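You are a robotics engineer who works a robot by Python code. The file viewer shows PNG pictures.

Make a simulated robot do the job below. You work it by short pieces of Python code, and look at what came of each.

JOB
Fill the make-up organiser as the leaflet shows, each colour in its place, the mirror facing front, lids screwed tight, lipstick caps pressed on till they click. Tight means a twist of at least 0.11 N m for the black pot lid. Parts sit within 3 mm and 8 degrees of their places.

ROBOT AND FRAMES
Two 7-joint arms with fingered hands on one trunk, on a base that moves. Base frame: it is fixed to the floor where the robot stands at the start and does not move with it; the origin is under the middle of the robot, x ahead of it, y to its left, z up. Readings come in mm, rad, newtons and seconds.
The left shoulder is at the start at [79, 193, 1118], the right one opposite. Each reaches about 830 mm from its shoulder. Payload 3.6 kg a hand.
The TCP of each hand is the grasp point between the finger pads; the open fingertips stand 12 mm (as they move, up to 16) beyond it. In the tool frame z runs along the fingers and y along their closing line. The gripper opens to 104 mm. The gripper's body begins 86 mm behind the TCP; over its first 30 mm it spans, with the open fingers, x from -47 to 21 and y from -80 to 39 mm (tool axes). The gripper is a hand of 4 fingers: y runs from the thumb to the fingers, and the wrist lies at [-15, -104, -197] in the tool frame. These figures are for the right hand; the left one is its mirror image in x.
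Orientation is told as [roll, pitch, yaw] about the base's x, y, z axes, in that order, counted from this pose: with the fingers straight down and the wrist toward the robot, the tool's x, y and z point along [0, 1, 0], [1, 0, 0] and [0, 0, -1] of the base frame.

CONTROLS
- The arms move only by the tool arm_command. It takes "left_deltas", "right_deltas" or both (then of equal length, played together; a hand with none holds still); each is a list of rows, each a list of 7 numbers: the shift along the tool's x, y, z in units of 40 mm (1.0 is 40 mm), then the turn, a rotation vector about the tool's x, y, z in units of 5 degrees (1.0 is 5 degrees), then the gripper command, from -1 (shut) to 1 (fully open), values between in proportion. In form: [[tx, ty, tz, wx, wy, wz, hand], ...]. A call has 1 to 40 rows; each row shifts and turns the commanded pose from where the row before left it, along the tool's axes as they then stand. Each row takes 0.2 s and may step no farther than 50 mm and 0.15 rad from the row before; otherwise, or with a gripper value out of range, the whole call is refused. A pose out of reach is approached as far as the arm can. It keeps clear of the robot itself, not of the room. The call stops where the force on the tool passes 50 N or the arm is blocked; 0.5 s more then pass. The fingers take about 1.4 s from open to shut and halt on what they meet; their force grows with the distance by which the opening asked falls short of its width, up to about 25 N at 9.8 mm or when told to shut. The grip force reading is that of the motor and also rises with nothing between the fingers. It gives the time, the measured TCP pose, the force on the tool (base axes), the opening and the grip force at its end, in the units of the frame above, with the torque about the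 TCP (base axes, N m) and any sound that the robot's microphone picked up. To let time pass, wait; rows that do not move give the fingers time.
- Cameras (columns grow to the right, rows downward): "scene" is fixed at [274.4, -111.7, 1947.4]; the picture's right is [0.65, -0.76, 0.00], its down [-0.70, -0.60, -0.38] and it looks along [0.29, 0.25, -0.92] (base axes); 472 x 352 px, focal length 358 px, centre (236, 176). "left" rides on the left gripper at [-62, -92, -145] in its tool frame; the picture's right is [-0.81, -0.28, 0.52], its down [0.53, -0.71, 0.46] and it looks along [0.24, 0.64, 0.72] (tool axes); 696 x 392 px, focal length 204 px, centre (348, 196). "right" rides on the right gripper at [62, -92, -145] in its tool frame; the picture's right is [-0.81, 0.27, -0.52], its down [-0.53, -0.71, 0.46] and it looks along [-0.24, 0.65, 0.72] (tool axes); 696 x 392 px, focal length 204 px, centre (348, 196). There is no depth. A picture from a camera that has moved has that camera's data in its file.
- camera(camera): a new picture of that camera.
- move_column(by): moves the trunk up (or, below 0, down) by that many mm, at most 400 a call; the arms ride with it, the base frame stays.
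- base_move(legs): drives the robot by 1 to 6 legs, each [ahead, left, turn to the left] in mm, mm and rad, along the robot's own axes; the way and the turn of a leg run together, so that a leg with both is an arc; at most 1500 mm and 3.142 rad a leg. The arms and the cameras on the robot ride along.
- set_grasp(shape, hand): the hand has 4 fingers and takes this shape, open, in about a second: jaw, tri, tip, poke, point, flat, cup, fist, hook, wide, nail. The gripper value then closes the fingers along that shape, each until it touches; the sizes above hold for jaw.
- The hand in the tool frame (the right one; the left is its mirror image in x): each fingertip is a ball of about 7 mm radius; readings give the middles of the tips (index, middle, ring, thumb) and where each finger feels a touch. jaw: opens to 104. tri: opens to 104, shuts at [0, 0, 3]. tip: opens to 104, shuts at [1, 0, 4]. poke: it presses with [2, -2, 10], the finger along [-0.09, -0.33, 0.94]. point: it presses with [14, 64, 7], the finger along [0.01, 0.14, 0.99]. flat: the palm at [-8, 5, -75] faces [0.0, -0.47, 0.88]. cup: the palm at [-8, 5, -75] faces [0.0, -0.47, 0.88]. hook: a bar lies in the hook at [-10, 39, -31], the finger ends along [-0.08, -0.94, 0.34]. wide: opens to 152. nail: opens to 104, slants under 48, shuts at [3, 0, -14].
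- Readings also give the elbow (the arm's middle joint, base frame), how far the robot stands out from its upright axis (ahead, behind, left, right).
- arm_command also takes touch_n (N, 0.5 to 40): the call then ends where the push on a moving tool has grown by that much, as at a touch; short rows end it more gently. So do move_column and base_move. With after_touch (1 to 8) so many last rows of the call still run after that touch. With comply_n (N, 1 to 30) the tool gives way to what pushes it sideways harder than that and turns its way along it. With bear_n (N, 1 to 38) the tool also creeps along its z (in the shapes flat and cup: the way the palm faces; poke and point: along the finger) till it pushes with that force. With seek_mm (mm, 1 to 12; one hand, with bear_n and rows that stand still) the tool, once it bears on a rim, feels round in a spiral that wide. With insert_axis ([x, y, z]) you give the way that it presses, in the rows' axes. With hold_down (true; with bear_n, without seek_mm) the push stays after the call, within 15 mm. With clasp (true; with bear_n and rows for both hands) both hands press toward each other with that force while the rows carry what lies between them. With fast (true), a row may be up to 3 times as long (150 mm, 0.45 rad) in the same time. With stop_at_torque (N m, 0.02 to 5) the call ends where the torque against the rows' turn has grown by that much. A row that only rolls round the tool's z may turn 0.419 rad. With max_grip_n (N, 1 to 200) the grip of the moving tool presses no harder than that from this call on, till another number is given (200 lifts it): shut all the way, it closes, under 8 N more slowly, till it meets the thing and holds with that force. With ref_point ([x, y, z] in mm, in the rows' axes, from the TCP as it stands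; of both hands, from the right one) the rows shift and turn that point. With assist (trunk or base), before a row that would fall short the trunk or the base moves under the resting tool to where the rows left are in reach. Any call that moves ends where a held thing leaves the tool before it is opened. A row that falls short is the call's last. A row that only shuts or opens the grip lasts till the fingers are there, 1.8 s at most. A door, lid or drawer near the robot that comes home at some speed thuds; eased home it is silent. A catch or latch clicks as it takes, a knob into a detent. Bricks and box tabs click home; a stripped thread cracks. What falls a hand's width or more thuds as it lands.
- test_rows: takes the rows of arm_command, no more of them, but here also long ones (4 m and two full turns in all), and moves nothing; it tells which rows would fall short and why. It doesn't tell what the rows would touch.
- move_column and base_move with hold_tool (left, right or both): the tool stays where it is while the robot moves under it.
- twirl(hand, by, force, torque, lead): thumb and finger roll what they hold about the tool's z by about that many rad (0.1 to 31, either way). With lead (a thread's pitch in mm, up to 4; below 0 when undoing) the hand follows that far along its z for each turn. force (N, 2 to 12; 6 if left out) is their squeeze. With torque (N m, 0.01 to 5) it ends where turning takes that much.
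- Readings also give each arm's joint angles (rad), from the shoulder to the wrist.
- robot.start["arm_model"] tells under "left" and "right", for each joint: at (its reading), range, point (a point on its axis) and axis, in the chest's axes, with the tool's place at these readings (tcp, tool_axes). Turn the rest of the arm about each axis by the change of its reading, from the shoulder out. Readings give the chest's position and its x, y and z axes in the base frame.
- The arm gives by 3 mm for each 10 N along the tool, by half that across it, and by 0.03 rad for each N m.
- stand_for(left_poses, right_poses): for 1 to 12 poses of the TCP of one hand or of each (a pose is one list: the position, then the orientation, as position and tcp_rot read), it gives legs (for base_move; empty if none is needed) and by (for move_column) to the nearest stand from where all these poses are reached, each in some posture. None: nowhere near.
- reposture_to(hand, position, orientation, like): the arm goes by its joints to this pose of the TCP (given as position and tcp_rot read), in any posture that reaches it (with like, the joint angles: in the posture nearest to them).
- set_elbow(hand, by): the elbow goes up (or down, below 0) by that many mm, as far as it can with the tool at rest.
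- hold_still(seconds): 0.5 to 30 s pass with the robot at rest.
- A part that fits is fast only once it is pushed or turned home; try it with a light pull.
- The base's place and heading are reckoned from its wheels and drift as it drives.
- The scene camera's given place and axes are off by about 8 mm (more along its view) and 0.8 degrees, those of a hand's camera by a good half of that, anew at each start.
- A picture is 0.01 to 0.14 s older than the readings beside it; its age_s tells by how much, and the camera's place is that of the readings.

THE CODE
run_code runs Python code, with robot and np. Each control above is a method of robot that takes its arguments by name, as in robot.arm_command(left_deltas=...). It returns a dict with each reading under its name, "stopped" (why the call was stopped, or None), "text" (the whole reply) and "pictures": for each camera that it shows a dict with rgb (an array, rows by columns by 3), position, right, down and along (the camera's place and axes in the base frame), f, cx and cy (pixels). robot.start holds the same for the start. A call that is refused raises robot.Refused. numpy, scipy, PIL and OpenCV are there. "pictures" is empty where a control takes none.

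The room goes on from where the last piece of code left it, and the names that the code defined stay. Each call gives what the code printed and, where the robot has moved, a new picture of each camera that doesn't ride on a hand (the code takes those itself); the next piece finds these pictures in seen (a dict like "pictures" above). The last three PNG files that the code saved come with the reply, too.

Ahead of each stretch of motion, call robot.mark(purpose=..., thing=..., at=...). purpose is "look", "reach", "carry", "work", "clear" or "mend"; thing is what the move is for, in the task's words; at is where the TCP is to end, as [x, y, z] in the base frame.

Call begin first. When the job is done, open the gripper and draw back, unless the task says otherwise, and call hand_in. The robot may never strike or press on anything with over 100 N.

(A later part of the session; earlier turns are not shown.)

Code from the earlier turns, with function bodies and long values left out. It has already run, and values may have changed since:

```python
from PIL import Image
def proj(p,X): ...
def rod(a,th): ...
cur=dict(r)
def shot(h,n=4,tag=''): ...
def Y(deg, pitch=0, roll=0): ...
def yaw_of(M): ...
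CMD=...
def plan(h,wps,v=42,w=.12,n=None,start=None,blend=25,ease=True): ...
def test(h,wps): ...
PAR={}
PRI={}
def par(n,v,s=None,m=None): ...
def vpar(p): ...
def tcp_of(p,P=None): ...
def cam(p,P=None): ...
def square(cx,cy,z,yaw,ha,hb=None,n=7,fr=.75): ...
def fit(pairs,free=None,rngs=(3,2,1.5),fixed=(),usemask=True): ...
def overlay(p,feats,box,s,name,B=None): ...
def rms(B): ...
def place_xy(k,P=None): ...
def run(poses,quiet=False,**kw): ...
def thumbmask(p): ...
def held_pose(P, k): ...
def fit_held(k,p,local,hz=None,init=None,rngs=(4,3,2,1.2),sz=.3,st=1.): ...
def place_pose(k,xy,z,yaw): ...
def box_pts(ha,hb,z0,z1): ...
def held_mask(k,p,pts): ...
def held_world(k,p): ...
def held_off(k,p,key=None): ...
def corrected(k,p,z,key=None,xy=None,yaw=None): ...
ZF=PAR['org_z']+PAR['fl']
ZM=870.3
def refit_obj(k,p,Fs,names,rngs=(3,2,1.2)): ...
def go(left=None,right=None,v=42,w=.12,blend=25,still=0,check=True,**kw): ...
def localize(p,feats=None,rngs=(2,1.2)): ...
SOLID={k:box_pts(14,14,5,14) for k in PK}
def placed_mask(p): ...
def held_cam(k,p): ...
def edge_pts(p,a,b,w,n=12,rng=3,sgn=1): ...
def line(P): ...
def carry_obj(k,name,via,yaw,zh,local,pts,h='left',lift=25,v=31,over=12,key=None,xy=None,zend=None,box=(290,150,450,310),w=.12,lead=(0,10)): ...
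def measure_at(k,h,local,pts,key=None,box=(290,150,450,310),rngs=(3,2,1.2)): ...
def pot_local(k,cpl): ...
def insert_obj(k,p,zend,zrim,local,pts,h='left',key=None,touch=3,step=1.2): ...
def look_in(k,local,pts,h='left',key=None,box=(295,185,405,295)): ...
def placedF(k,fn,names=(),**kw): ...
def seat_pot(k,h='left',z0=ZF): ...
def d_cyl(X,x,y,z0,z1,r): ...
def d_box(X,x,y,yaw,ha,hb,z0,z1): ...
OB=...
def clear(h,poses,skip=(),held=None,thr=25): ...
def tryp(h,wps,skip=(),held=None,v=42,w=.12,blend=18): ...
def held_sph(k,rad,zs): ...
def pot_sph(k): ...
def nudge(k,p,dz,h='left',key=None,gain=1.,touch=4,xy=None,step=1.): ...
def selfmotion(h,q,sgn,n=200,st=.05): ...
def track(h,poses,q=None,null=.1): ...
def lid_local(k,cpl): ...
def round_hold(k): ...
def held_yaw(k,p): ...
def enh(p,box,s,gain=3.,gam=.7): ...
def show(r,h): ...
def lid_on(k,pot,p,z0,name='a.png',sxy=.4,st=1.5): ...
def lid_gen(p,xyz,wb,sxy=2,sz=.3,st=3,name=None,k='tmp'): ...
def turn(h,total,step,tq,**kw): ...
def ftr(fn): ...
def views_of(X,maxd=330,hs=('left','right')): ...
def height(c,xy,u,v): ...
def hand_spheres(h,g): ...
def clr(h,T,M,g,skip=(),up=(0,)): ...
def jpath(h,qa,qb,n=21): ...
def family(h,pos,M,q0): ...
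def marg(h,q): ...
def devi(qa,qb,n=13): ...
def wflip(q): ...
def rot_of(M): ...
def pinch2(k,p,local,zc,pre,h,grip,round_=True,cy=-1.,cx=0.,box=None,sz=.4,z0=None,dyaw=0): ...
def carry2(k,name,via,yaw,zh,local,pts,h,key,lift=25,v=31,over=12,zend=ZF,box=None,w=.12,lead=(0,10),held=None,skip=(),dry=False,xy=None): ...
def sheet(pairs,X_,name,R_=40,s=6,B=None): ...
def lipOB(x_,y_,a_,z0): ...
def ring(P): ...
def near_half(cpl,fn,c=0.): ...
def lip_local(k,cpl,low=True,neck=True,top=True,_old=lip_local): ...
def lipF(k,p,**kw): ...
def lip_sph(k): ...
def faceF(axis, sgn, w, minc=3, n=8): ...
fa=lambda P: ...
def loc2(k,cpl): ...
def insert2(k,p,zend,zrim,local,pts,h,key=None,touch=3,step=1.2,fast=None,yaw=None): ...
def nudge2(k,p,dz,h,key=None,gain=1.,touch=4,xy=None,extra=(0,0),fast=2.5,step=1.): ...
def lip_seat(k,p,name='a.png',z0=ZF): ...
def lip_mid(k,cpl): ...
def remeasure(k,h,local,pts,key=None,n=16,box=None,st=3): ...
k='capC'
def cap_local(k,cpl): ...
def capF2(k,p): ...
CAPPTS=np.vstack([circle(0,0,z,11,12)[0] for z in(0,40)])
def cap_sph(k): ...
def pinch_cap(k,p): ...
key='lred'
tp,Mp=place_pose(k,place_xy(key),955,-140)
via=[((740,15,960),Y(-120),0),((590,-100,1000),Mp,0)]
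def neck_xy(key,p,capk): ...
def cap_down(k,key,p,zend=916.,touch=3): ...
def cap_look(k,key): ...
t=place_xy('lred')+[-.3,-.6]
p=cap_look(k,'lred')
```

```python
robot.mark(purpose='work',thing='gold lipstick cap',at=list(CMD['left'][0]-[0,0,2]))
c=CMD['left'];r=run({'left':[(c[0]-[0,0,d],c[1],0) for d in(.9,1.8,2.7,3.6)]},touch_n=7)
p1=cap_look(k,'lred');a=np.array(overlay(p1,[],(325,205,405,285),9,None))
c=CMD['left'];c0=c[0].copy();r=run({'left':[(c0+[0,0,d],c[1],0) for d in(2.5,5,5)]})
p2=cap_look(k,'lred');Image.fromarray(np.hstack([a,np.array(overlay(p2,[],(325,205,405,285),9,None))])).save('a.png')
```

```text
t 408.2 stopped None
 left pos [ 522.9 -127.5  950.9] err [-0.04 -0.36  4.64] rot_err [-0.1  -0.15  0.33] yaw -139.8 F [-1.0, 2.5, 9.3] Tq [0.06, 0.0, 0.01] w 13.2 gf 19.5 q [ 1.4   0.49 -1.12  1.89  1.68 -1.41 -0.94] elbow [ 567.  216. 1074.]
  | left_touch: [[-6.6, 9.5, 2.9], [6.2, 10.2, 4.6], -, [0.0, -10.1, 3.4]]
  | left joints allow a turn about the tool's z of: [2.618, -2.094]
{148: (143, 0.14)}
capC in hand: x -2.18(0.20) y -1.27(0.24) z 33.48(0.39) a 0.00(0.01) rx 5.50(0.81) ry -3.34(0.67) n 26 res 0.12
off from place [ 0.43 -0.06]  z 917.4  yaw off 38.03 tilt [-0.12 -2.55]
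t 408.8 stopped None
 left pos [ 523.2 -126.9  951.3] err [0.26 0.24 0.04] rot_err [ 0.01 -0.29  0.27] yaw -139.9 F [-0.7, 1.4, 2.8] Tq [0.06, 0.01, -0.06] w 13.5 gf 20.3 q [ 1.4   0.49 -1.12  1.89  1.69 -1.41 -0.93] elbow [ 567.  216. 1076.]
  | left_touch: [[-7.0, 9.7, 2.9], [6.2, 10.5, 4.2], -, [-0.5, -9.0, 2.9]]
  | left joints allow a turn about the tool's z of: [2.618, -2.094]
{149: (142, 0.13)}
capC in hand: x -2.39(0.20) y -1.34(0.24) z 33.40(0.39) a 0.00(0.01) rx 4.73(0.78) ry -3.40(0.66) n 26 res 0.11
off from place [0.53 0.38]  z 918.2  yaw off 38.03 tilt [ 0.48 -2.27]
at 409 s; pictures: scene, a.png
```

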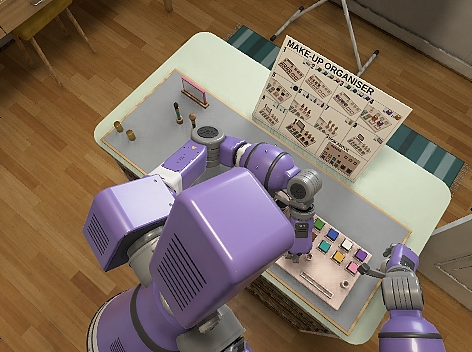

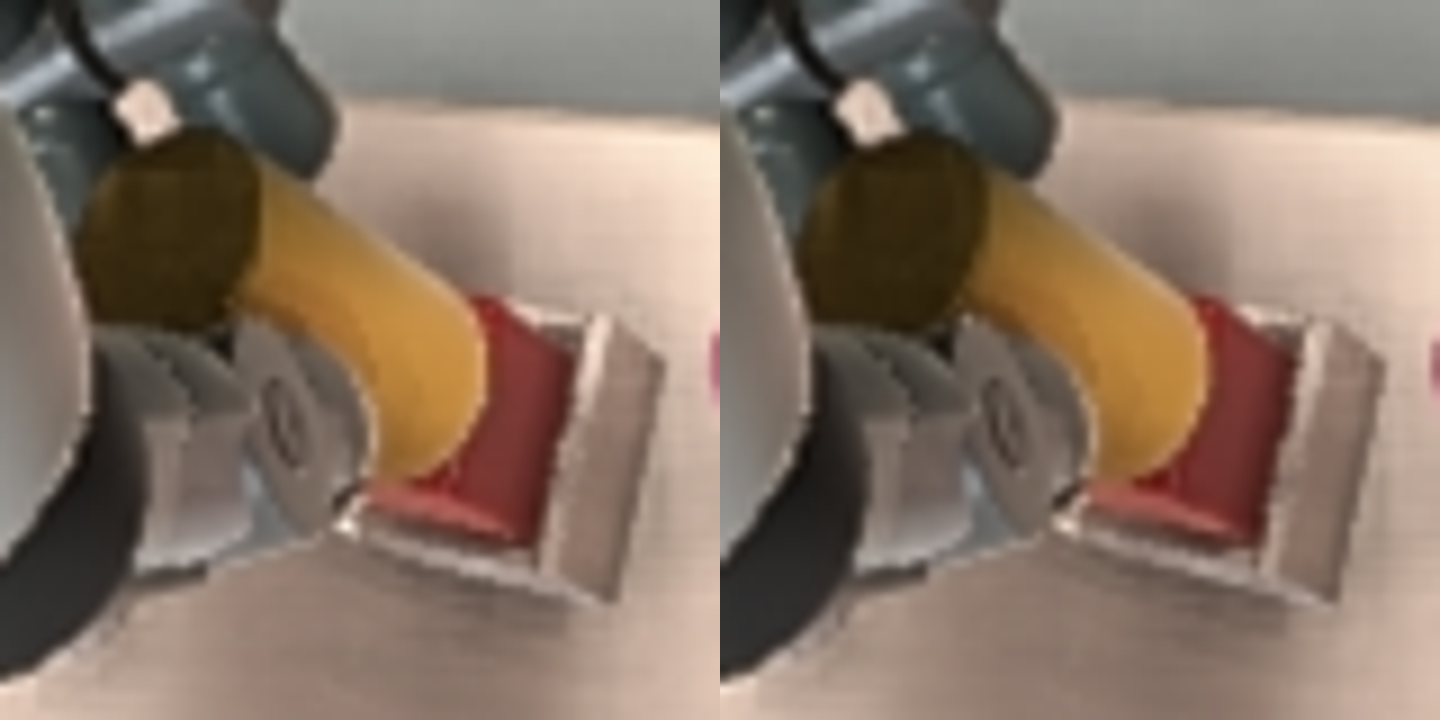

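```python
c=CMD['left'];c1=c[0].copy();r=run({'left':[(c1+[0,0,d],c[1],0) for d in(2.5,5.5)]})
p3=cap_look(k,'lred');Image.fromarray(np.hstack([a,np.array(overlay(p3,[],(325,205,405,285),9,None))])).save('a.png')
```

```text
t 409.7 stopped None
 left pos [ 523.  -127.5  956.5] err [ 0.06 -0.36 -0.26] rot_err [ 0.01 -0.29  0.27] yaw -139.9 F [0.6, 1.3, 0.3] Tq [0.03, -0.02, 0.0] w 13.5 gf 20.2 q [ 1.41  0.49 -1.11  1.89  1.69 -1.42 -0.92] elbow [ 571.  217. 1079.]
  | left_touch: [[-6.9, 11.0, 2.9], [7.0, 10.2, 3.4], -, [-0.4, -10.0, 3.2]]
  | left joints allow a turn about the tool's z of: [2.618, -2.094]
{150: (148, 0.15)}
capC in hand: x -2.60(0.19) y -1.68(0.24) z 33.32(0.39) a 0.00(0.01) rx 5.15(0.82) ry -3.73(0.63) n 25 res 0.15
off from place [0.15 0.22]  z 923.5  yaw off 38.02 tilt [ 0.29 -2.79]
at 410 s; pictures: scene, a.png
```

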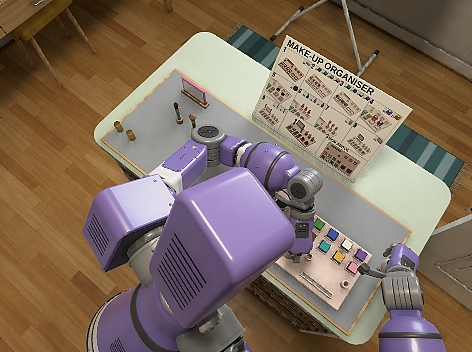

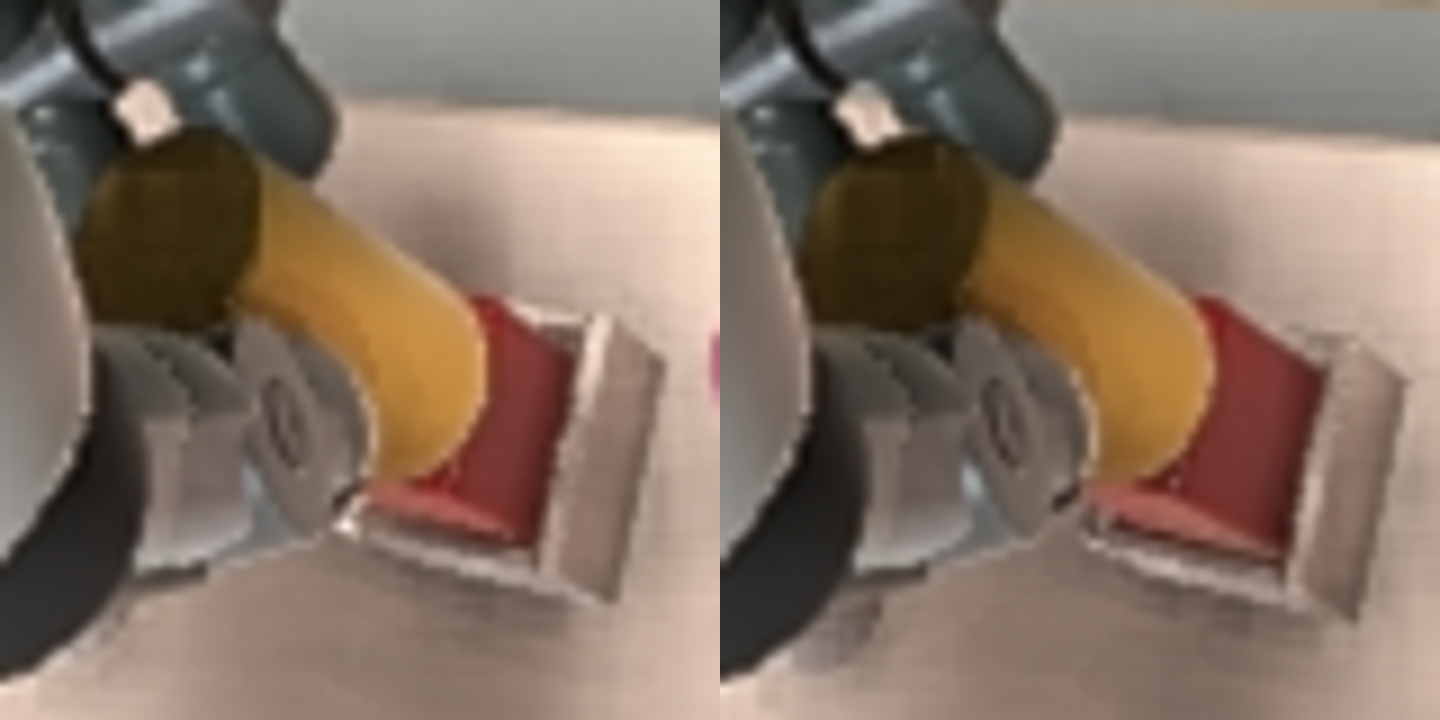

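```python
c=CMD['left'];r=run({'left':[(c1+[0,0,d],c[1],0) for d in(2.5,0)]+[(c1,c[1],36)]})
def cappedOB(key): return lambda X:np.minimum(d_box(X,*place_xy(key),2,10.2,10.2,ZF,ZF+31),d_cyl(X,*place_xy(key),ZF,ZF+71.5,10.6))
OB['lred']=cappedOB('lred');CAPPED=np.vstack([box_pts(10.5,10.5,0,31),CAPPTS+[0,0,31.5]]);SOLID['lred']=CAPPED
p=shot('left',8);vpar(p);overlay(p,[],(300,185,420,305),7,'b.png')
k='capB';c=CMD['left'];Mg=Y(-120);tg=np.array([PAR[k+'_x'],PAR[k+'_y'],ZM+30.5])-Mg@np.array([0,0,3.4])
via=[(c[0]+[0,0,32],c[1],36),((560,-60,1000),Y(-140),38),((555,200,985),Y(-132),40),((502,450,960),Mg,40)]
wl=via+[(tg+[0,0,32],Mg,40),(tg+[0,0,.5],Mg,40)]
P_=tryp('left',wl)
robot.mark(purpose='reach',thing='gold lipstick cap',at=list(tg))
r=go(left=wl,right=[((560,-500,1010),Y(-10),32)],blend=18)
p=shot('left',10);vpar(p);Fs=capF2(k,p);B,sd=refit_obj(k,p,Fs,[k+'_x',k+'_y'],rngs=(5,4,3,2,1.2));T,M=tcp_of(p)
print([round(PAR[k+'_'+n],2) for n in'xy'],T,yaw_of(M),[len(b['idx']) for b in B],cur['left_fingertips'])
overlay(p,Fs,(300,185,410,295),9,'a.png',B)
```

```text
t 411.4 stopped None
 left pos [ 523.  -127.7  951.4] err [ 0.06 -0.56  0.14] rot_err [ 0.02 -0.12  0.26] yaw -139.9 F [-0.4, -0.6, 0.0] Tq [0.02, 0.0, -0.01] w 34.8 gf 0.1 q [ 1.4   0.49 -1.12  1.89  1.68 -1.41 -0.93] elbow [ 569.  217. 1072.]
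  | left joints allow a turn about the tool's z of: [2.618, -2.094]
clearance {'lred': (6.2, 'index', 0), 'capB': (8.0, 'thumb', 18), 'capA': (13.5, 'thumb', 18), 'mat': (22.9, 'index', 18)}
19 every row is in reach
left fingertips at the last pose, as now bent (base frame): [[471.0, 489.0, 901.0], [487.0, 481.0, 901.0], [517.0, 500.0, 961.0], [504.0, 529.0, 902.0]]
t 415.7 stopped None
 left pos [491.8 506.5 904.8] err [-0.7 -0.5  0.1] rot_err [0.03 0.05 0.08] yaw -119.9 F [-0.1, 0.3, 0.8] Tq [0.01, 0.02, -0.01] w 39.1 gf 0.2 q [ 1.07  1.83 -1.44  1.29  2.42 -1.49 -2.65] elbow [ 348.  469. 1262.]
 right pos [ 554.3 -498.6 1012.4] err [-5.7  1.4  2.4] rot_err [-0.1   0.08 -0.83] yaw -10.8 F [-0.5, 0.1, 0.4] Tq [-0.03, 0.01, -0.06] w 30.5 gf 0.1 q [ 1.98  1.51 -1.6   1.98 -1.87  0.95 -2.66] elbow [ 160. -522. 1221.]
  | left joints allow a turn about the tool's z of: [0.698, -2.793]
  | right joints allow a turn about the tool's z of: [5.76, -0.175]
[np.float64(491.47), np.float64(507.98)] [491.34 506.72 904.04] -119.8770643308377 [37] [[-8.7, 26.8, 4.9], [9.2, 27.3, 3.5], [25.2, -6.8, -56.4], [-0.2, -27.9, 3.6]]
at 416 s; pictures: scene, b.png, a.png
```

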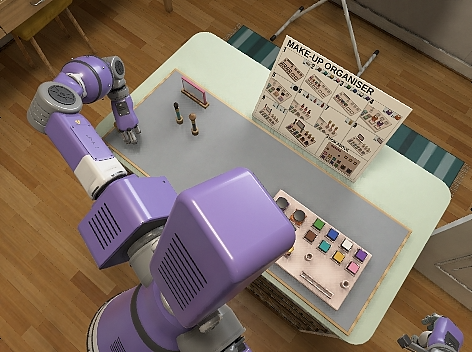

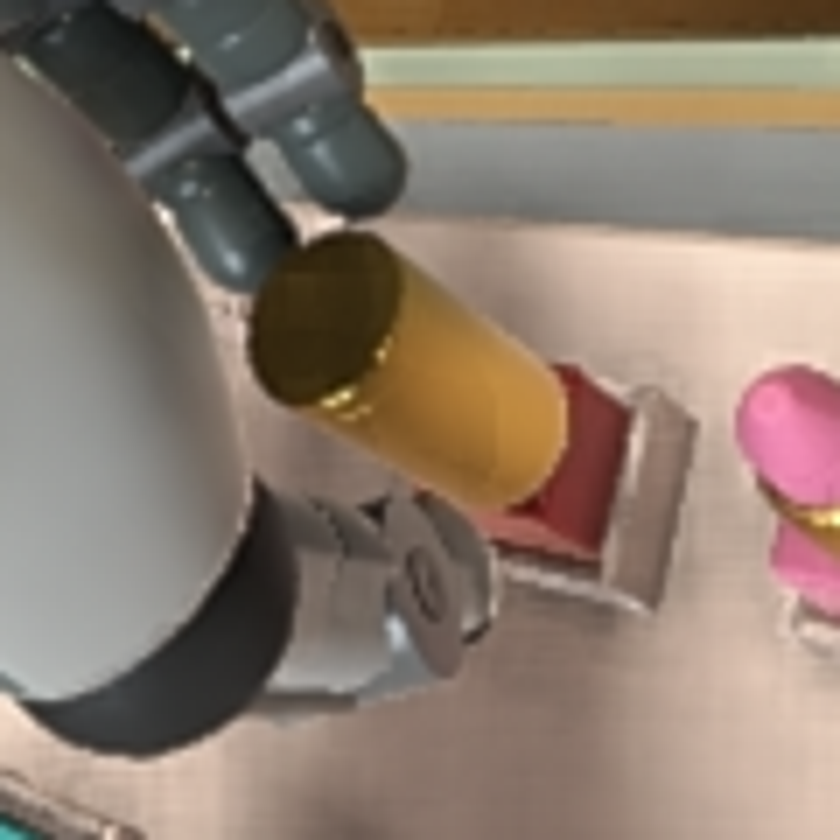

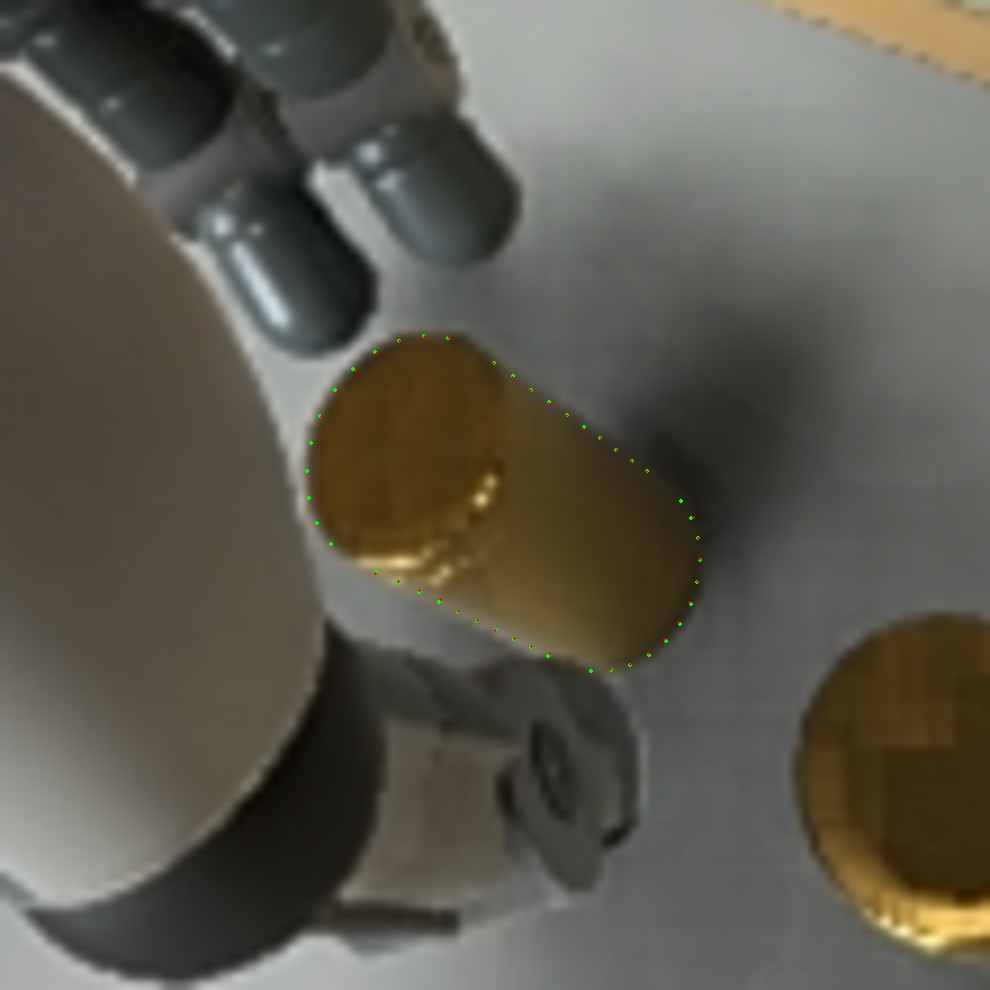

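```python
pB=p;B,sd=refit_obj('capA',pB,capF2('capA',pB),['capA_x','capA_y'],rngs=(4,3,2,1.2));print(PAR['capA_x'],PAR['capA_y']);overlay(pB,capF2('capA',pB),(360,220,480,340),7,'b.png',B)
p=pinch_cap(k,p)
key='lpink';tp,Mp=place_pose(k,place_xy(key),955,-140)
via=[((505,450,950),Y(-122),0),((555,200,980),Y(-132),0),((560,-20,1003),Mp,0)]
carry2(k,'gold lipstick cap',via,-140,955,cap_local,CAPPTS,'left',key,lift=25,over=12,lead=(8,4),held=cap_sph(k),zend=915.4,dry=True)
wp=[(CMD['left'][0]+[0,0,25],None,0)]+via+[(tp+[8,4,12],Mp,0),(tp,Mp,0)];P_=plan('left',wp,31,.12,blend=14)
test('left',P_+[((503,-250,1000),Y(-178),0)])
for q_,e,el in track('left',P_,null=0.03)[::3]: print(q_.round(2),round(e,1),el.round())
```

```text
486.72836726544483 562.0910756325188
correction [0.14 1.26 0.16]
t 417.2 stopped None
 left pos [491.5 508.9 904.7] err [-1.14  0.64 -0.16] rot_err [0.08 0.02 0.08] yaw -119.9 F [-0.3, -0.6, -0.5] Tq [-0.03, 0.03, -0.02] w 13.5 gf 10.2 q [ 1.07  1.83 -1.44  1.29  2.42 -1.49 -2.65] elbow [ 350.  467. 1260.]
  | left_touch: [[-6.4, 7.9, 4.5], [5.5, 8.7, 3.7], -, [0.2, -11.0, 3.2]]
  | left joints allow a turn about the tool's z of: [0.698, -2.793]
[[-8.4, 11.7, 3.3], [8.8, 13.3, 4.1], [25.2, -6.8, -56.4], [0.1, -16.9, 3.5]]
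capB in hand: x 0.64(0.18) y -0.70(0.27) z 35.07(0.38) a -0.00(0.01) rx -0.27(0.27) ry -0.13(0.27) n 24 res 0.21
capB in hand: x 0.41(0.23) y -0.24(0.28) z 34.92(0.40) a -0.00(0.01) rx -1.74(0.56) ry -0.55(0.61) n 23 res 0.15
clearance {'mat': (1.3, 'held', 0), 'capA': (18.4, 'thumb', 0), 'lpink': (5.6, 'held', 22)}
23 every row is in reach
left fingertips at the last pose, as now bent (base frame): [[505.0, -78.0, 987.0], [516.0, -92.0, 987.0], [539.0, -92.0, 1048.0], [533.0, -66.0, 989.0]]
left every row is in reach
left fingertips at the last pose, as now bent (base frame): [[493.0, -242.0, 996.0], [492.0, -260.0, 996.0], [513.0, -275.0, 1056.0], [522.0, -250.0, 997.0]]
[ 1.11  1.84 -1.44  1.29  2.4  -1.53 -2.64] 0.0 [ 344.  466. 1263.]
[ 1.22  1.92 -1.34  1.59  2.33 -1.52 -2.38] 0.0 [ 323.  466. 1278.]
[ 1.27  1.87 -1.25  1.85  2.27 -1.46 -2.1 ] 0.0 [ 332.  467. 1268.]
[ 1.3   1.72 -1.12  2.01  2.21 -1.44 -1.81] 0.0 [ 369.  464. 1240.]
[ 1.35  1.47 -1.03  2.09  2.12 -1.46 -1.51] 0.0 [ 428.  444. 1197.]
[ 1.44  1.18 -1.03  2.12  2.01 -1.48 -1.23] 0.0 [ 493.  396. 1158.]
[ 1.56  0.88 -1.11  2.04  1.93 -1.49 -1.04] 0.0 [ 553.  322. 1140.]
[ 1.61  0.66 -1.2   2.06  1.83 -1.4  -0.85] 0.0 [ 581.  260. 1132.]
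at 417 s; pictures: scene, b.png, a.png, c.png
```

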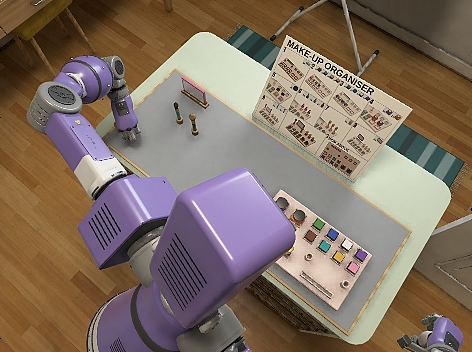

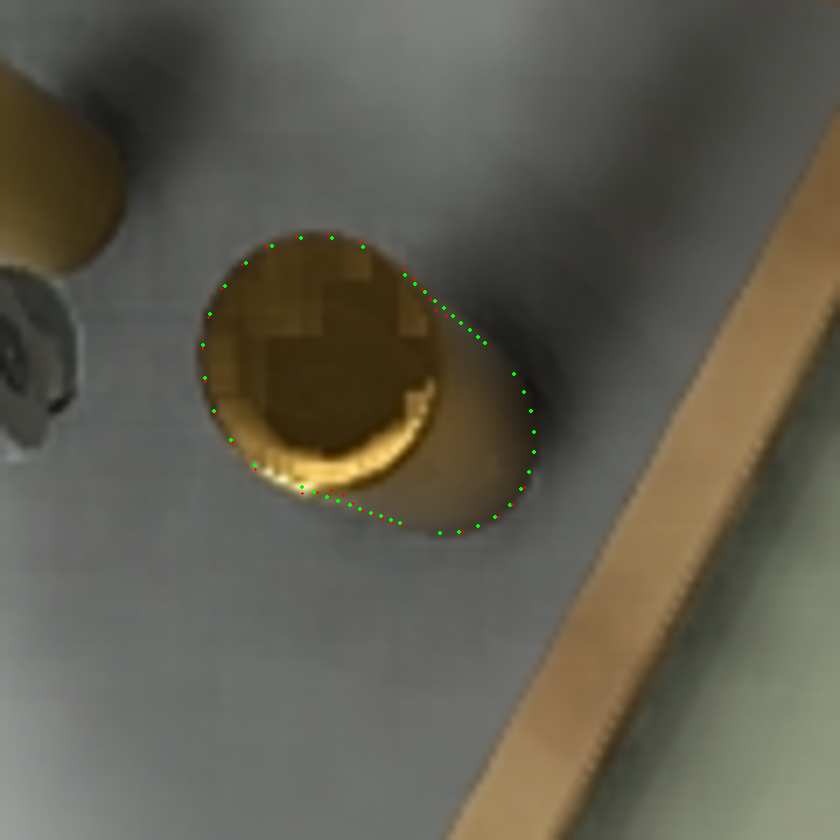

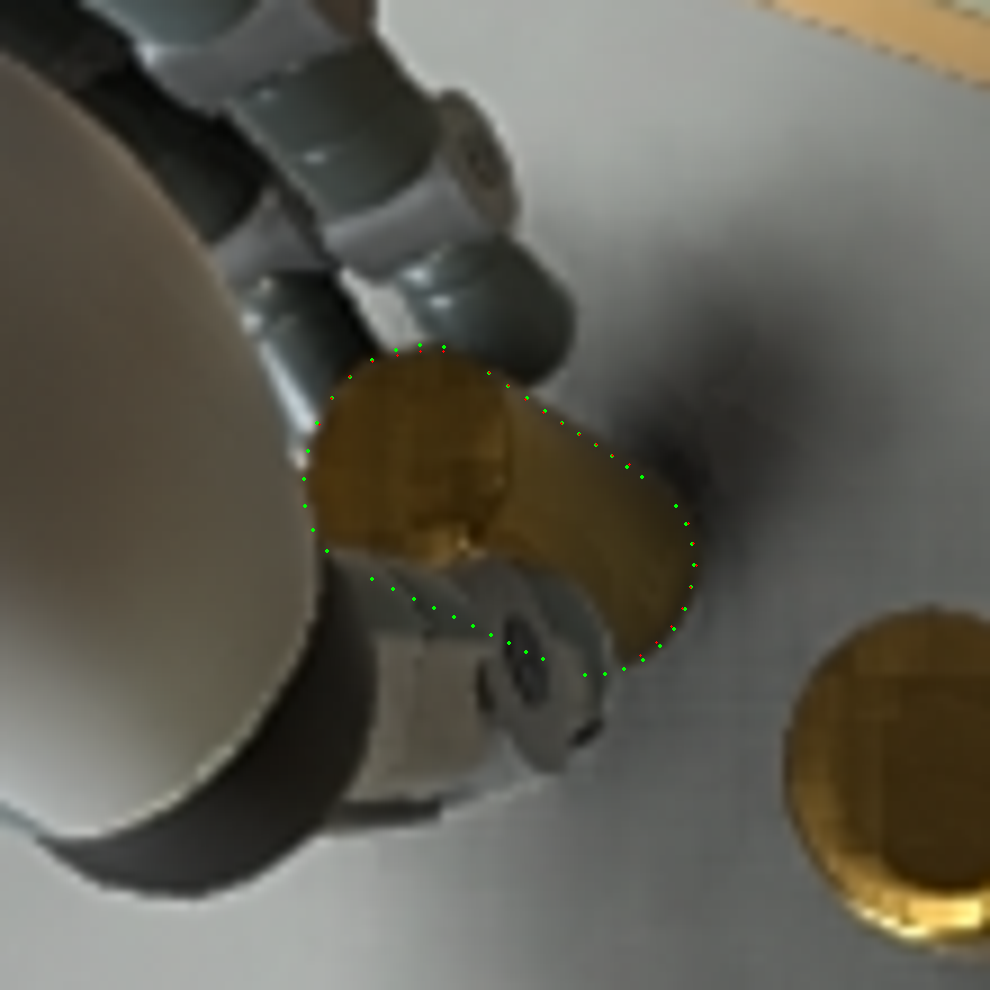

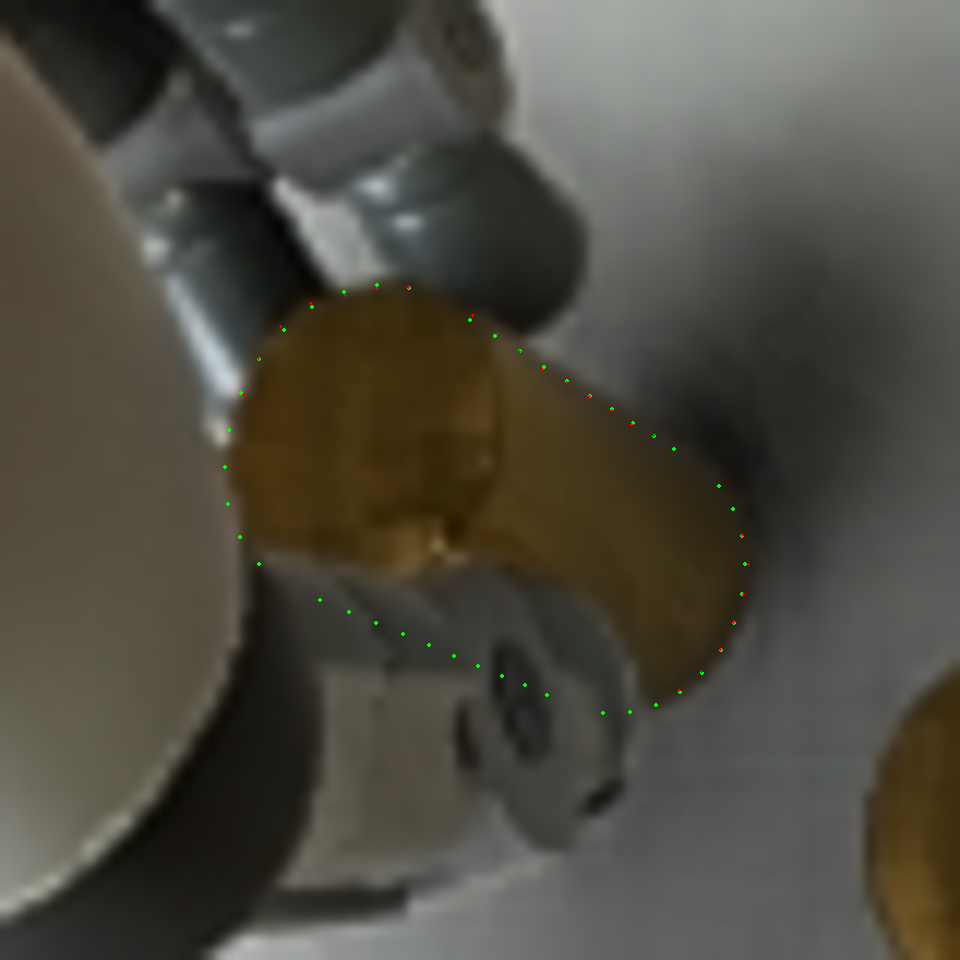

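```python
p=carry2(k,'gold lipstick cap',via,-140,954,cap_local,CAPPTS,'left',key,lift=25,over=12,lead=(8,4),zend=917)
```

```text
t 422.2 stopped None
 left pos [519.6 -76.8 990.3] err [ 1.33 -0.59  0.21] rot_err [-0.01 -0.28  0.18] yaw -139.8 F [0.2, -0.3, -0.2] Tq [0.01, -0.05, 0.02] w 12.3 gf 14.0 q [ 1.46  0.61 -1.06  2.07  1.73 -1.51 -0.82] elbow [ 569.  248. 1098.]
  | left_touch: [[-5.8, 7.5, 3.2], [7.5, 8.8, 4.0], -, [-0.6, -10.7, 3.0]]
  | left joints allow a turn about the tool's z of: [2.793, -1.047]
{154: (164, 0.13)}
capB in hand: x 0.08(0.19) y -0.45(0.25) z 34.85(0.40) a -0.00(0.01) rx 1.85(0.73) ry -0.73(0.61) n 26 res 0.09
off from place [1.53 1.25]  z 955.3  yaw off 38.12 tilt [-3.01 -2.13]
[-0.02, 0.09, 0.91, -3.53, -2.01, -0.81] [[-8.4, 11.7, 3.3], [10.2, 12.5, 4.0], [25.8, -3.7, -66.4], [0.5, -15.0, 2.2]]
at 422 s; pictures: scene, a.png
```

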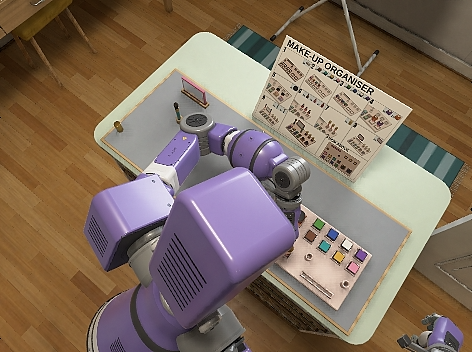

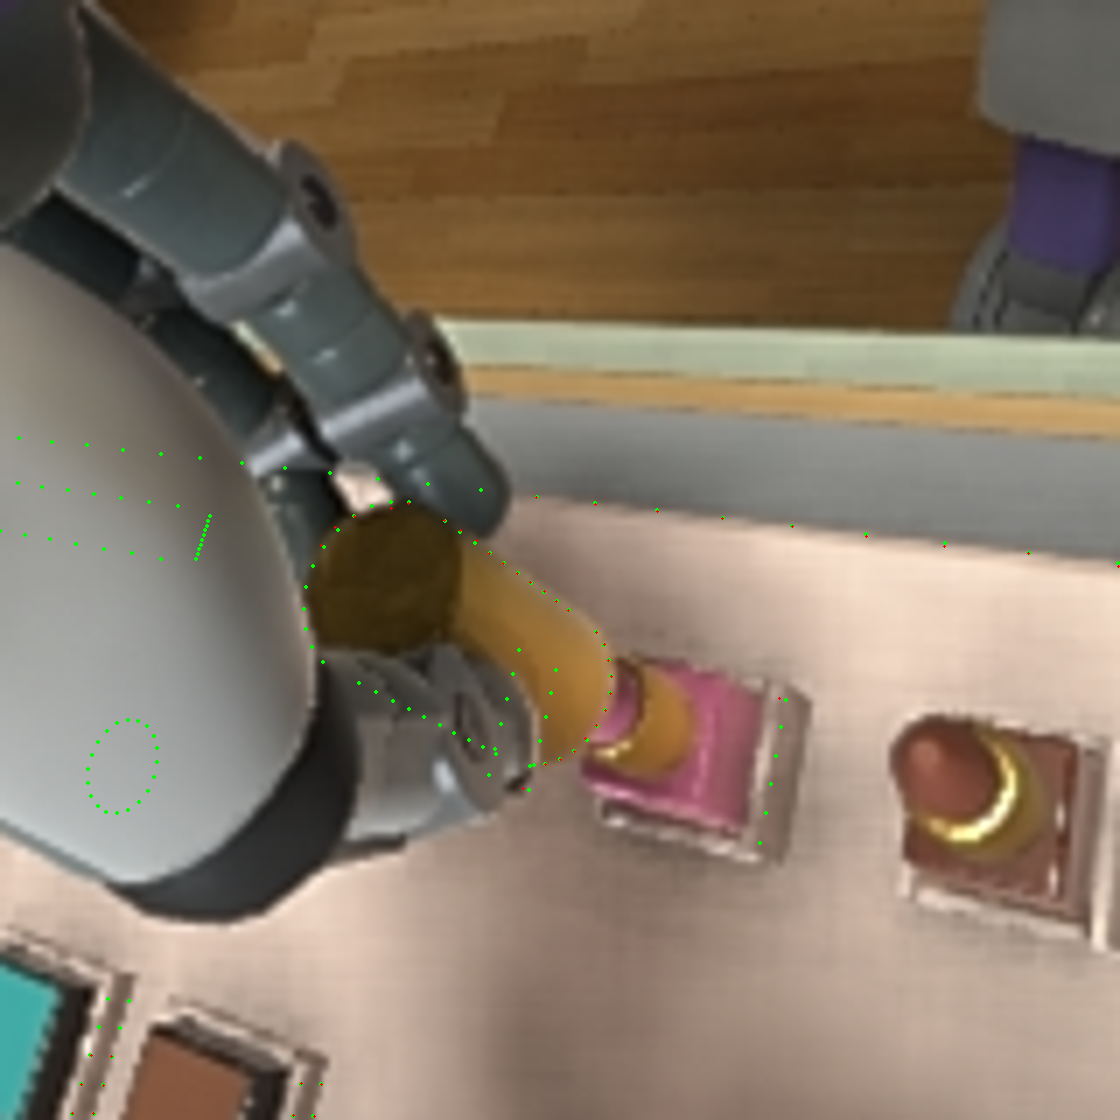

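```python
def cap_down(k,key,p,zend=936.8,touch=3):
    t=neck_xy(key,p,k);t=.7*t+.3*place_xy(key)
    tp,Mp=corrected(k,p,zend,key,xy=t,yaw=held_yaw(k,p))
    r=run({'left':[(tp+[0,0,z-zend],Mp,0) for z in(951.5,946,940.5,zend)]},touch_n=touch);return t
t=cap_down(k,key,p);p=cap_look(k,key);print(held_world(k,p)[0][:2]-t)
```

```text
lpink neck top off [-0.77  0.56] lean [-1.05  1.36] z 885.3 [17, 15, 10, 13]
t 423.4 stopped None
 left pos [519.7 -77.  971.9] err [ 1.66 -1.22  0.32] rot_err [0.09 0.01 0.06] yaw -139.9 F [0.1, 0.0, -1.1] Tq [0.01, -0.01, 0.02] w 12.9 gf 14.0 q [ 1.39  0.62 -1.05  2.03  1.74 -1.47 -0.9 ] elbow [ 564.  255. 1088.]
  | left_touch: [[-6.5, 8.1, 3.0], [6.8, 8.7, 4.0], -, [0.6, -10.9, 3.4]]
  | left joints allow a turn about the tool's z of: [2.618, -1.222]
{155: (158, 0.12)}
capB in hand: x -0.09(0.23) y 0.40(0.28) z 34.83(0.40) a -0.00(0.01) rx 0.26(0.67) ry -2.28(0.64) n 26 res 0.18
off from place [-1.48 -0.47]  z 937.8  yaw off 38.08 tilt [ 2.44 -0.18]
[-0.94 -0.86]
at 423 s; pictures: scene, b.png, a.png
```

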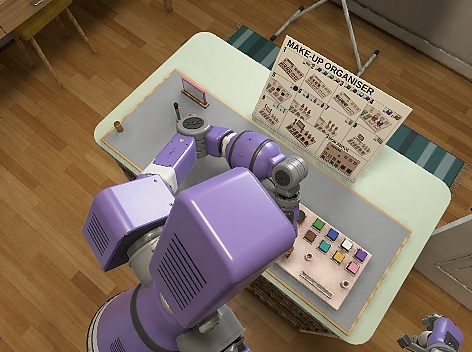

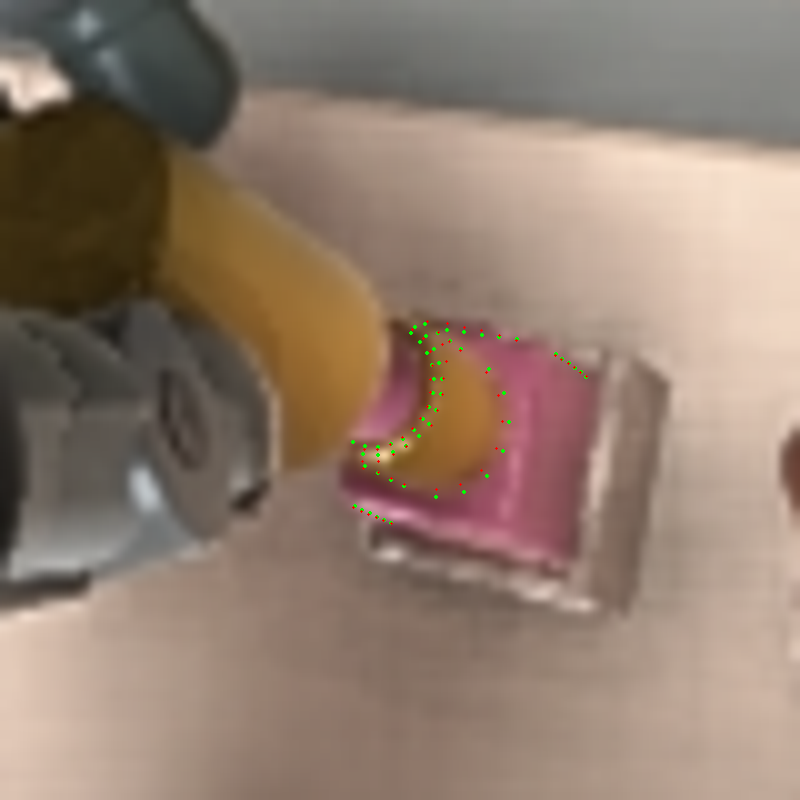

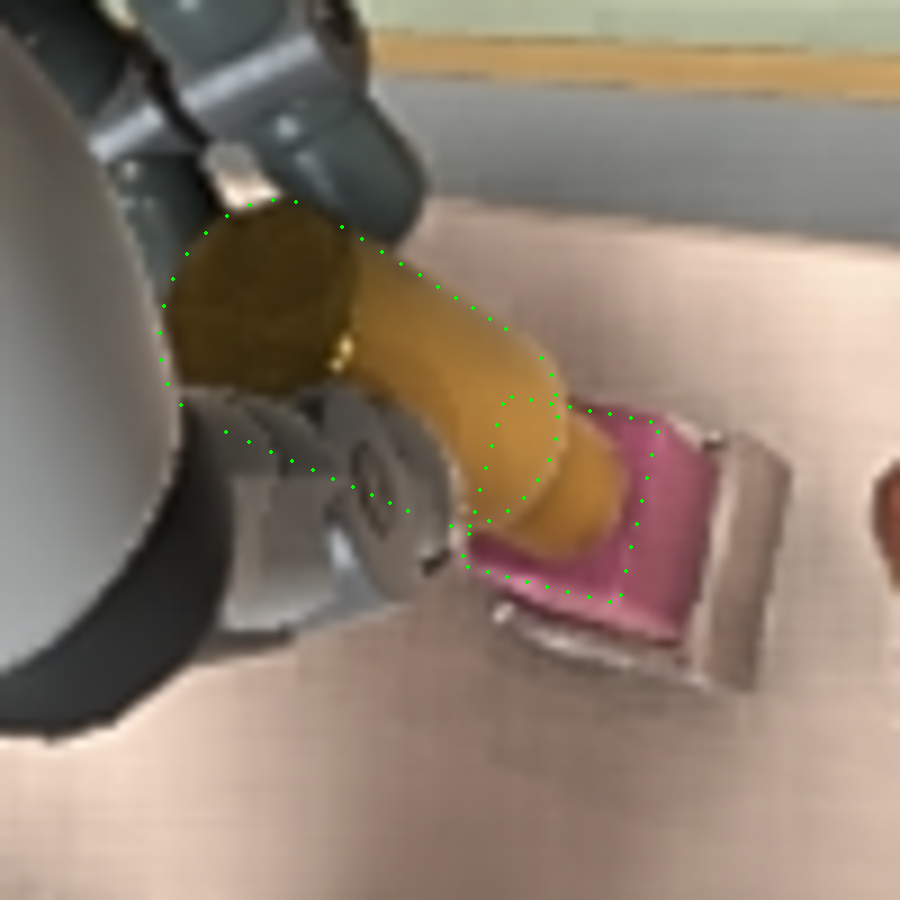

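```python
robot.mark(purpose='work',thing='gold lipstick cap',at=list(CMD['left'][0]-[0,0,20.5]))
r=nudge2(k,p,23,'left',key=key,xy=t,gain=.6,touch=6,fast=2.2,step=1.3)
p1=cap_look(k,key)
```

```text
t 426.9 stopped stopped in row 14 (left hand): the force on the tool changed by as much as was asked; the commanded pose now lies on the row's line, as far along as the tool got
 left pos [520.6 -76.6 951.3] err [ 1.99 -1.34  0.07] rot_err [ 0.16 -0.07  0.06] yaw -139.9 F [-0.3, 0.6, 1.7] Tq [-0.01, -0.01, -0.02] w 12.9 gf 20.0 q [ 1.35  0.63 -1.07  2.01  1.7  -1.45 -0.94] elbow [ 556.  259. 1074.]
  | left_touch: [[-5.9, 8.1, 2.9], [7.8, 9.1, 3.9], -, [0.1, -9.3, 3.4]]
  | left joints allow a turn about the tool's z of: [2.618, -1.396]
  | heard: snap
  | stopped in row 14 (left hand): the force on the tool changed by as much as was asked; the commanded pose now lies on the row's line, as far along as the tool got
{156: (123, 0.16)}
capB in hand: x 0.00(0.20) y -0.29(0.24) z 34.76(0.40) a -0.00(0.01) rx 2.99(0.74) ry -3.03(0.65) n 27 res 0.09
off from place [ 0.31 -0.  ]  z 916.8  yaw off 38.09 tilt [ 0.73 -2.62]
at 427 s; pictures: scene, a.png
```

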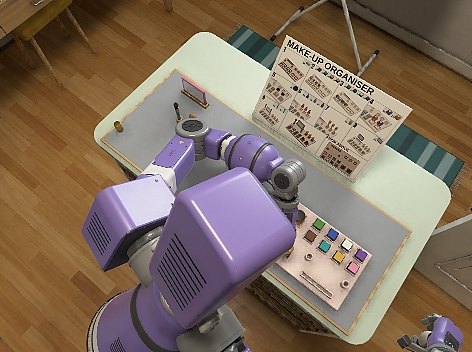

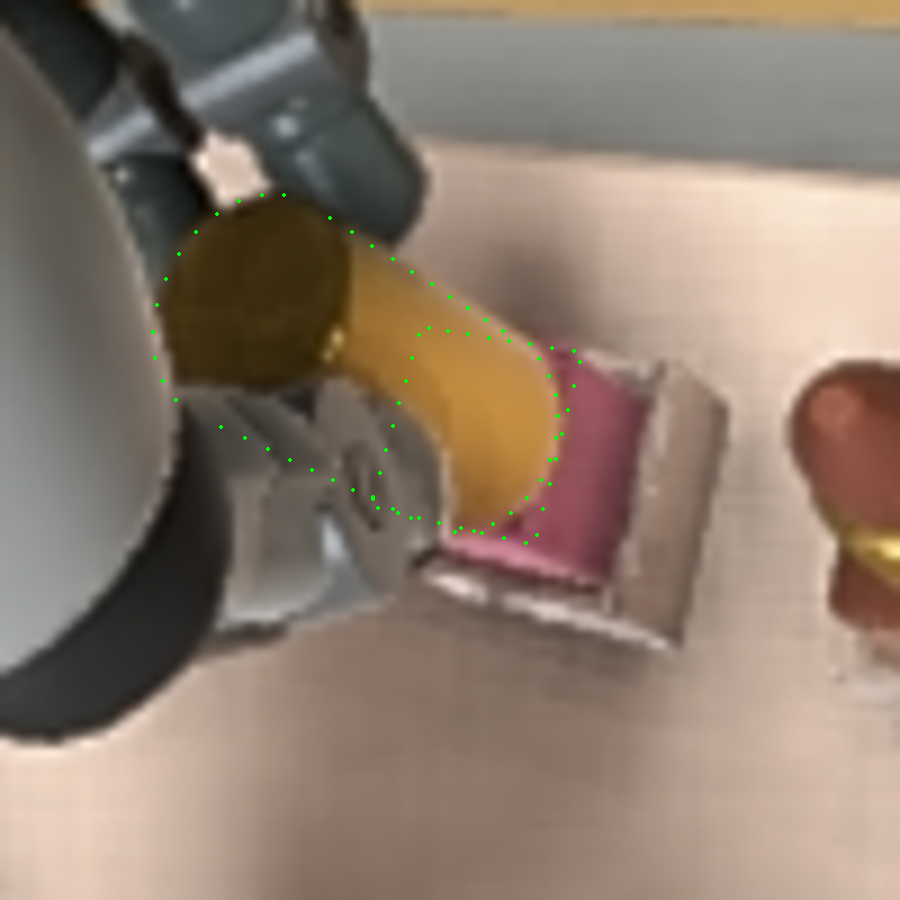

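```python
a=np.array(overlay(p1,[],(325,205,405,285),9,None))
c=CMD['left'];c1=c[0].copy();r=run({'left':[(c1+[0,0,d],c[1],0) for d in(2.7,5.5)]})
p3=cap_look(k,key);Image.fromarray(np.hstack([a,np.array(overlay(p3,[],(325,205,405,285),9,None))])).save('a.png')
```

```text
t 427.5 stopped None
 left pos [520.6 -76.2 956.1] err [ 1.99 -0.94 -0.63] rot_err [0.09 0.01 0.06] yaw -139.9 F [0.7, -0.4, 0.2] Tq [0.02, -0.02, 0.02] w 12.9 gf 13.6 q [ 1.36  0.63 -1.06  2.02  1.71 -1.46 -0.93] elbow [ 561.  260. 1082.]
  | left_touch: [[-6.3, 7.7, 4.0], [6.3, 9.8, 4.0], -, [1.3, -11.0, 2.4]]
  | left joints allow a turn about the tool's z of: [2.618, -1.396]
{157: (133, 0.12)}
capB in hand: x -0.45(0.19) y -0.77(0.24) z 34.71(0.40) a -0.00(0.01) rx 3.10(0.71) ry -2.68(0.61) n 25 res 0.07
off from place [0.3  0.99]  z 921.8  yaw off 38.12 tilt [ 0.49 -2.42]
at 428 s; pictures: scene, a.png
```

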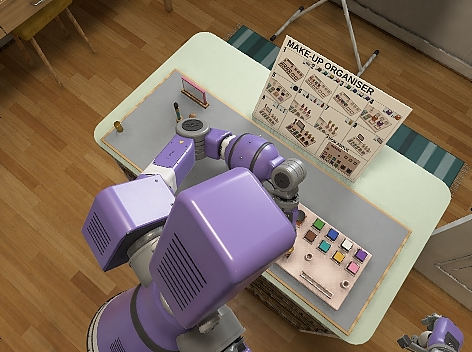

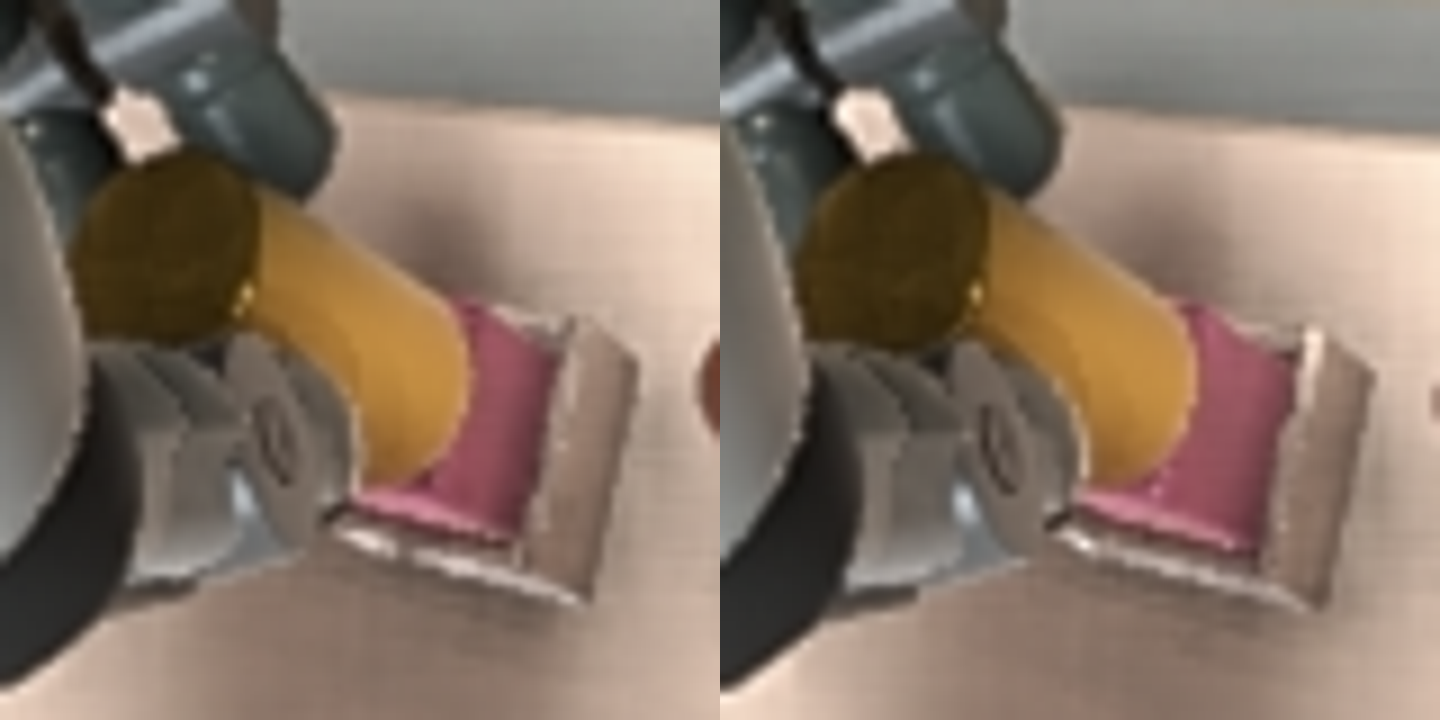

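```python
c=CMD['left'];r=run({'left':[(c1+[0,0,d],c[1],0) for d in(2.5,0)]+[(c1,c[1],36)]})
OB['lpink']=cappedOB('lpink');SOLID['lpink']=CAPPED
p=shot('left',8);vpar(p);overlay(p,[],(300,185,420,305),7,'b.png')
k='capA';c=CMD['left'];Mg=Y(-115);tg=np.array([PAR[k+'_x'],PAR[k+'_y'],ZM+30.5])-Mg@np.array([0,0,3.4])
via=[(c[0]+[0,0,32],c[1],36),((555,-10,1000),Y(-140),38),((552,220,985),Y(-130),40),((497,505,958),Mg,40)]
wl=via+[(tg+[0,0,32],Mg,40),(tg+[0,0,.5],Mg,40)]
P_=tryp('left',wl)
for q_,e,el in track('left',P_,null=0.03)[::3]+track('left',P_,null=0.03)[-1:]: print(q_.round(2),round(e,1),el.round())
test('left',wl+[(tg+[0,0,45],Mg,0),((555,220,980),Y(-130),0),((545,20,1003),Y(-140),0),((503,-250,1000),Y(-178),0)])
```

```text
t 429.4 stopped None
 left pos [521.2 -76.4 951.6] err [ 2.59 -1.14  0.37] rot_err [0.09 0.01 0.06] yaw -139.9 F [0.2, -0.4, 0.4] Tq [-0.02, 0.02, 0.0] w 36.3 gf 0.0 q [ 1.35  0.63 -1.07  2.01  1.71 -1.45 -0.94] elbow [ 557.  258. 1077.]
  | left joints allow a turn about the tool's z of: [2.618, -1.396]
clearance {'lbrown': (23.5, 'thumb', 0), 'lpink': (6.4, 'middle', 0), 'lred': (15.4, 'middle', 0), 'capA': (7.9, 'middle', 18), 'mat': (22.9, 'index', 18)}
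19 every row is in reach
left fingertips at the last pose, as now bent (base frame): [[467.0, 543.0, 901.0], [483.0, 534.0, 901.0], [511.0, 557.0, 961.0], [497.0, 584.0, 902.0]]
[ 1.39  0.63 -1.06  2.03  1.74 -1.46 -0.91] 0.0 [ 560.  259. 1081.]
[ 1.44  0.91 -0.98  2.07  1.93 -1.54 -1.06] 0.0 [ 539.  335. 1123.]
[ 1.29  1.36 -0.9   2.12  2.08 -1.49 -1.36] 0.0 [ 451.  429. 1174.]
[ 1.16  1.74 -0.98  2.01  2.24 -1.42 -1.79] 0.0 [ 369.  463. 1251.]
[ 1.17  1.94 -1.21  1.77  2.35 -1.46 -2.18] 0.0 [ 324.  464. 1287.]
[ 1.25  1.91 -1.42  1.33  2.37 -1.62 -2.49] 0.0 [ 323.  468. 1272.]
[ 1.31  1.73 -1.65  0.94  2.42 -1.65 -2.76] 0.0 [ 360.  467. 1229.]
[ 1.31  1.73 -1.65  0.94  2.42 -1.65 -2.76] 0.0 [ 360.  467. 1229.]
left every row is in reach
left fingertips at the last pose, as now bent (base frame): [[481.0, -243.0, 996.0], [481.0, -261.0, 996.0], [513.0, -276.0, 1056.0], [531.0, -250.0, 997.0]]
at 429 s; pictures: scene, b.png
```

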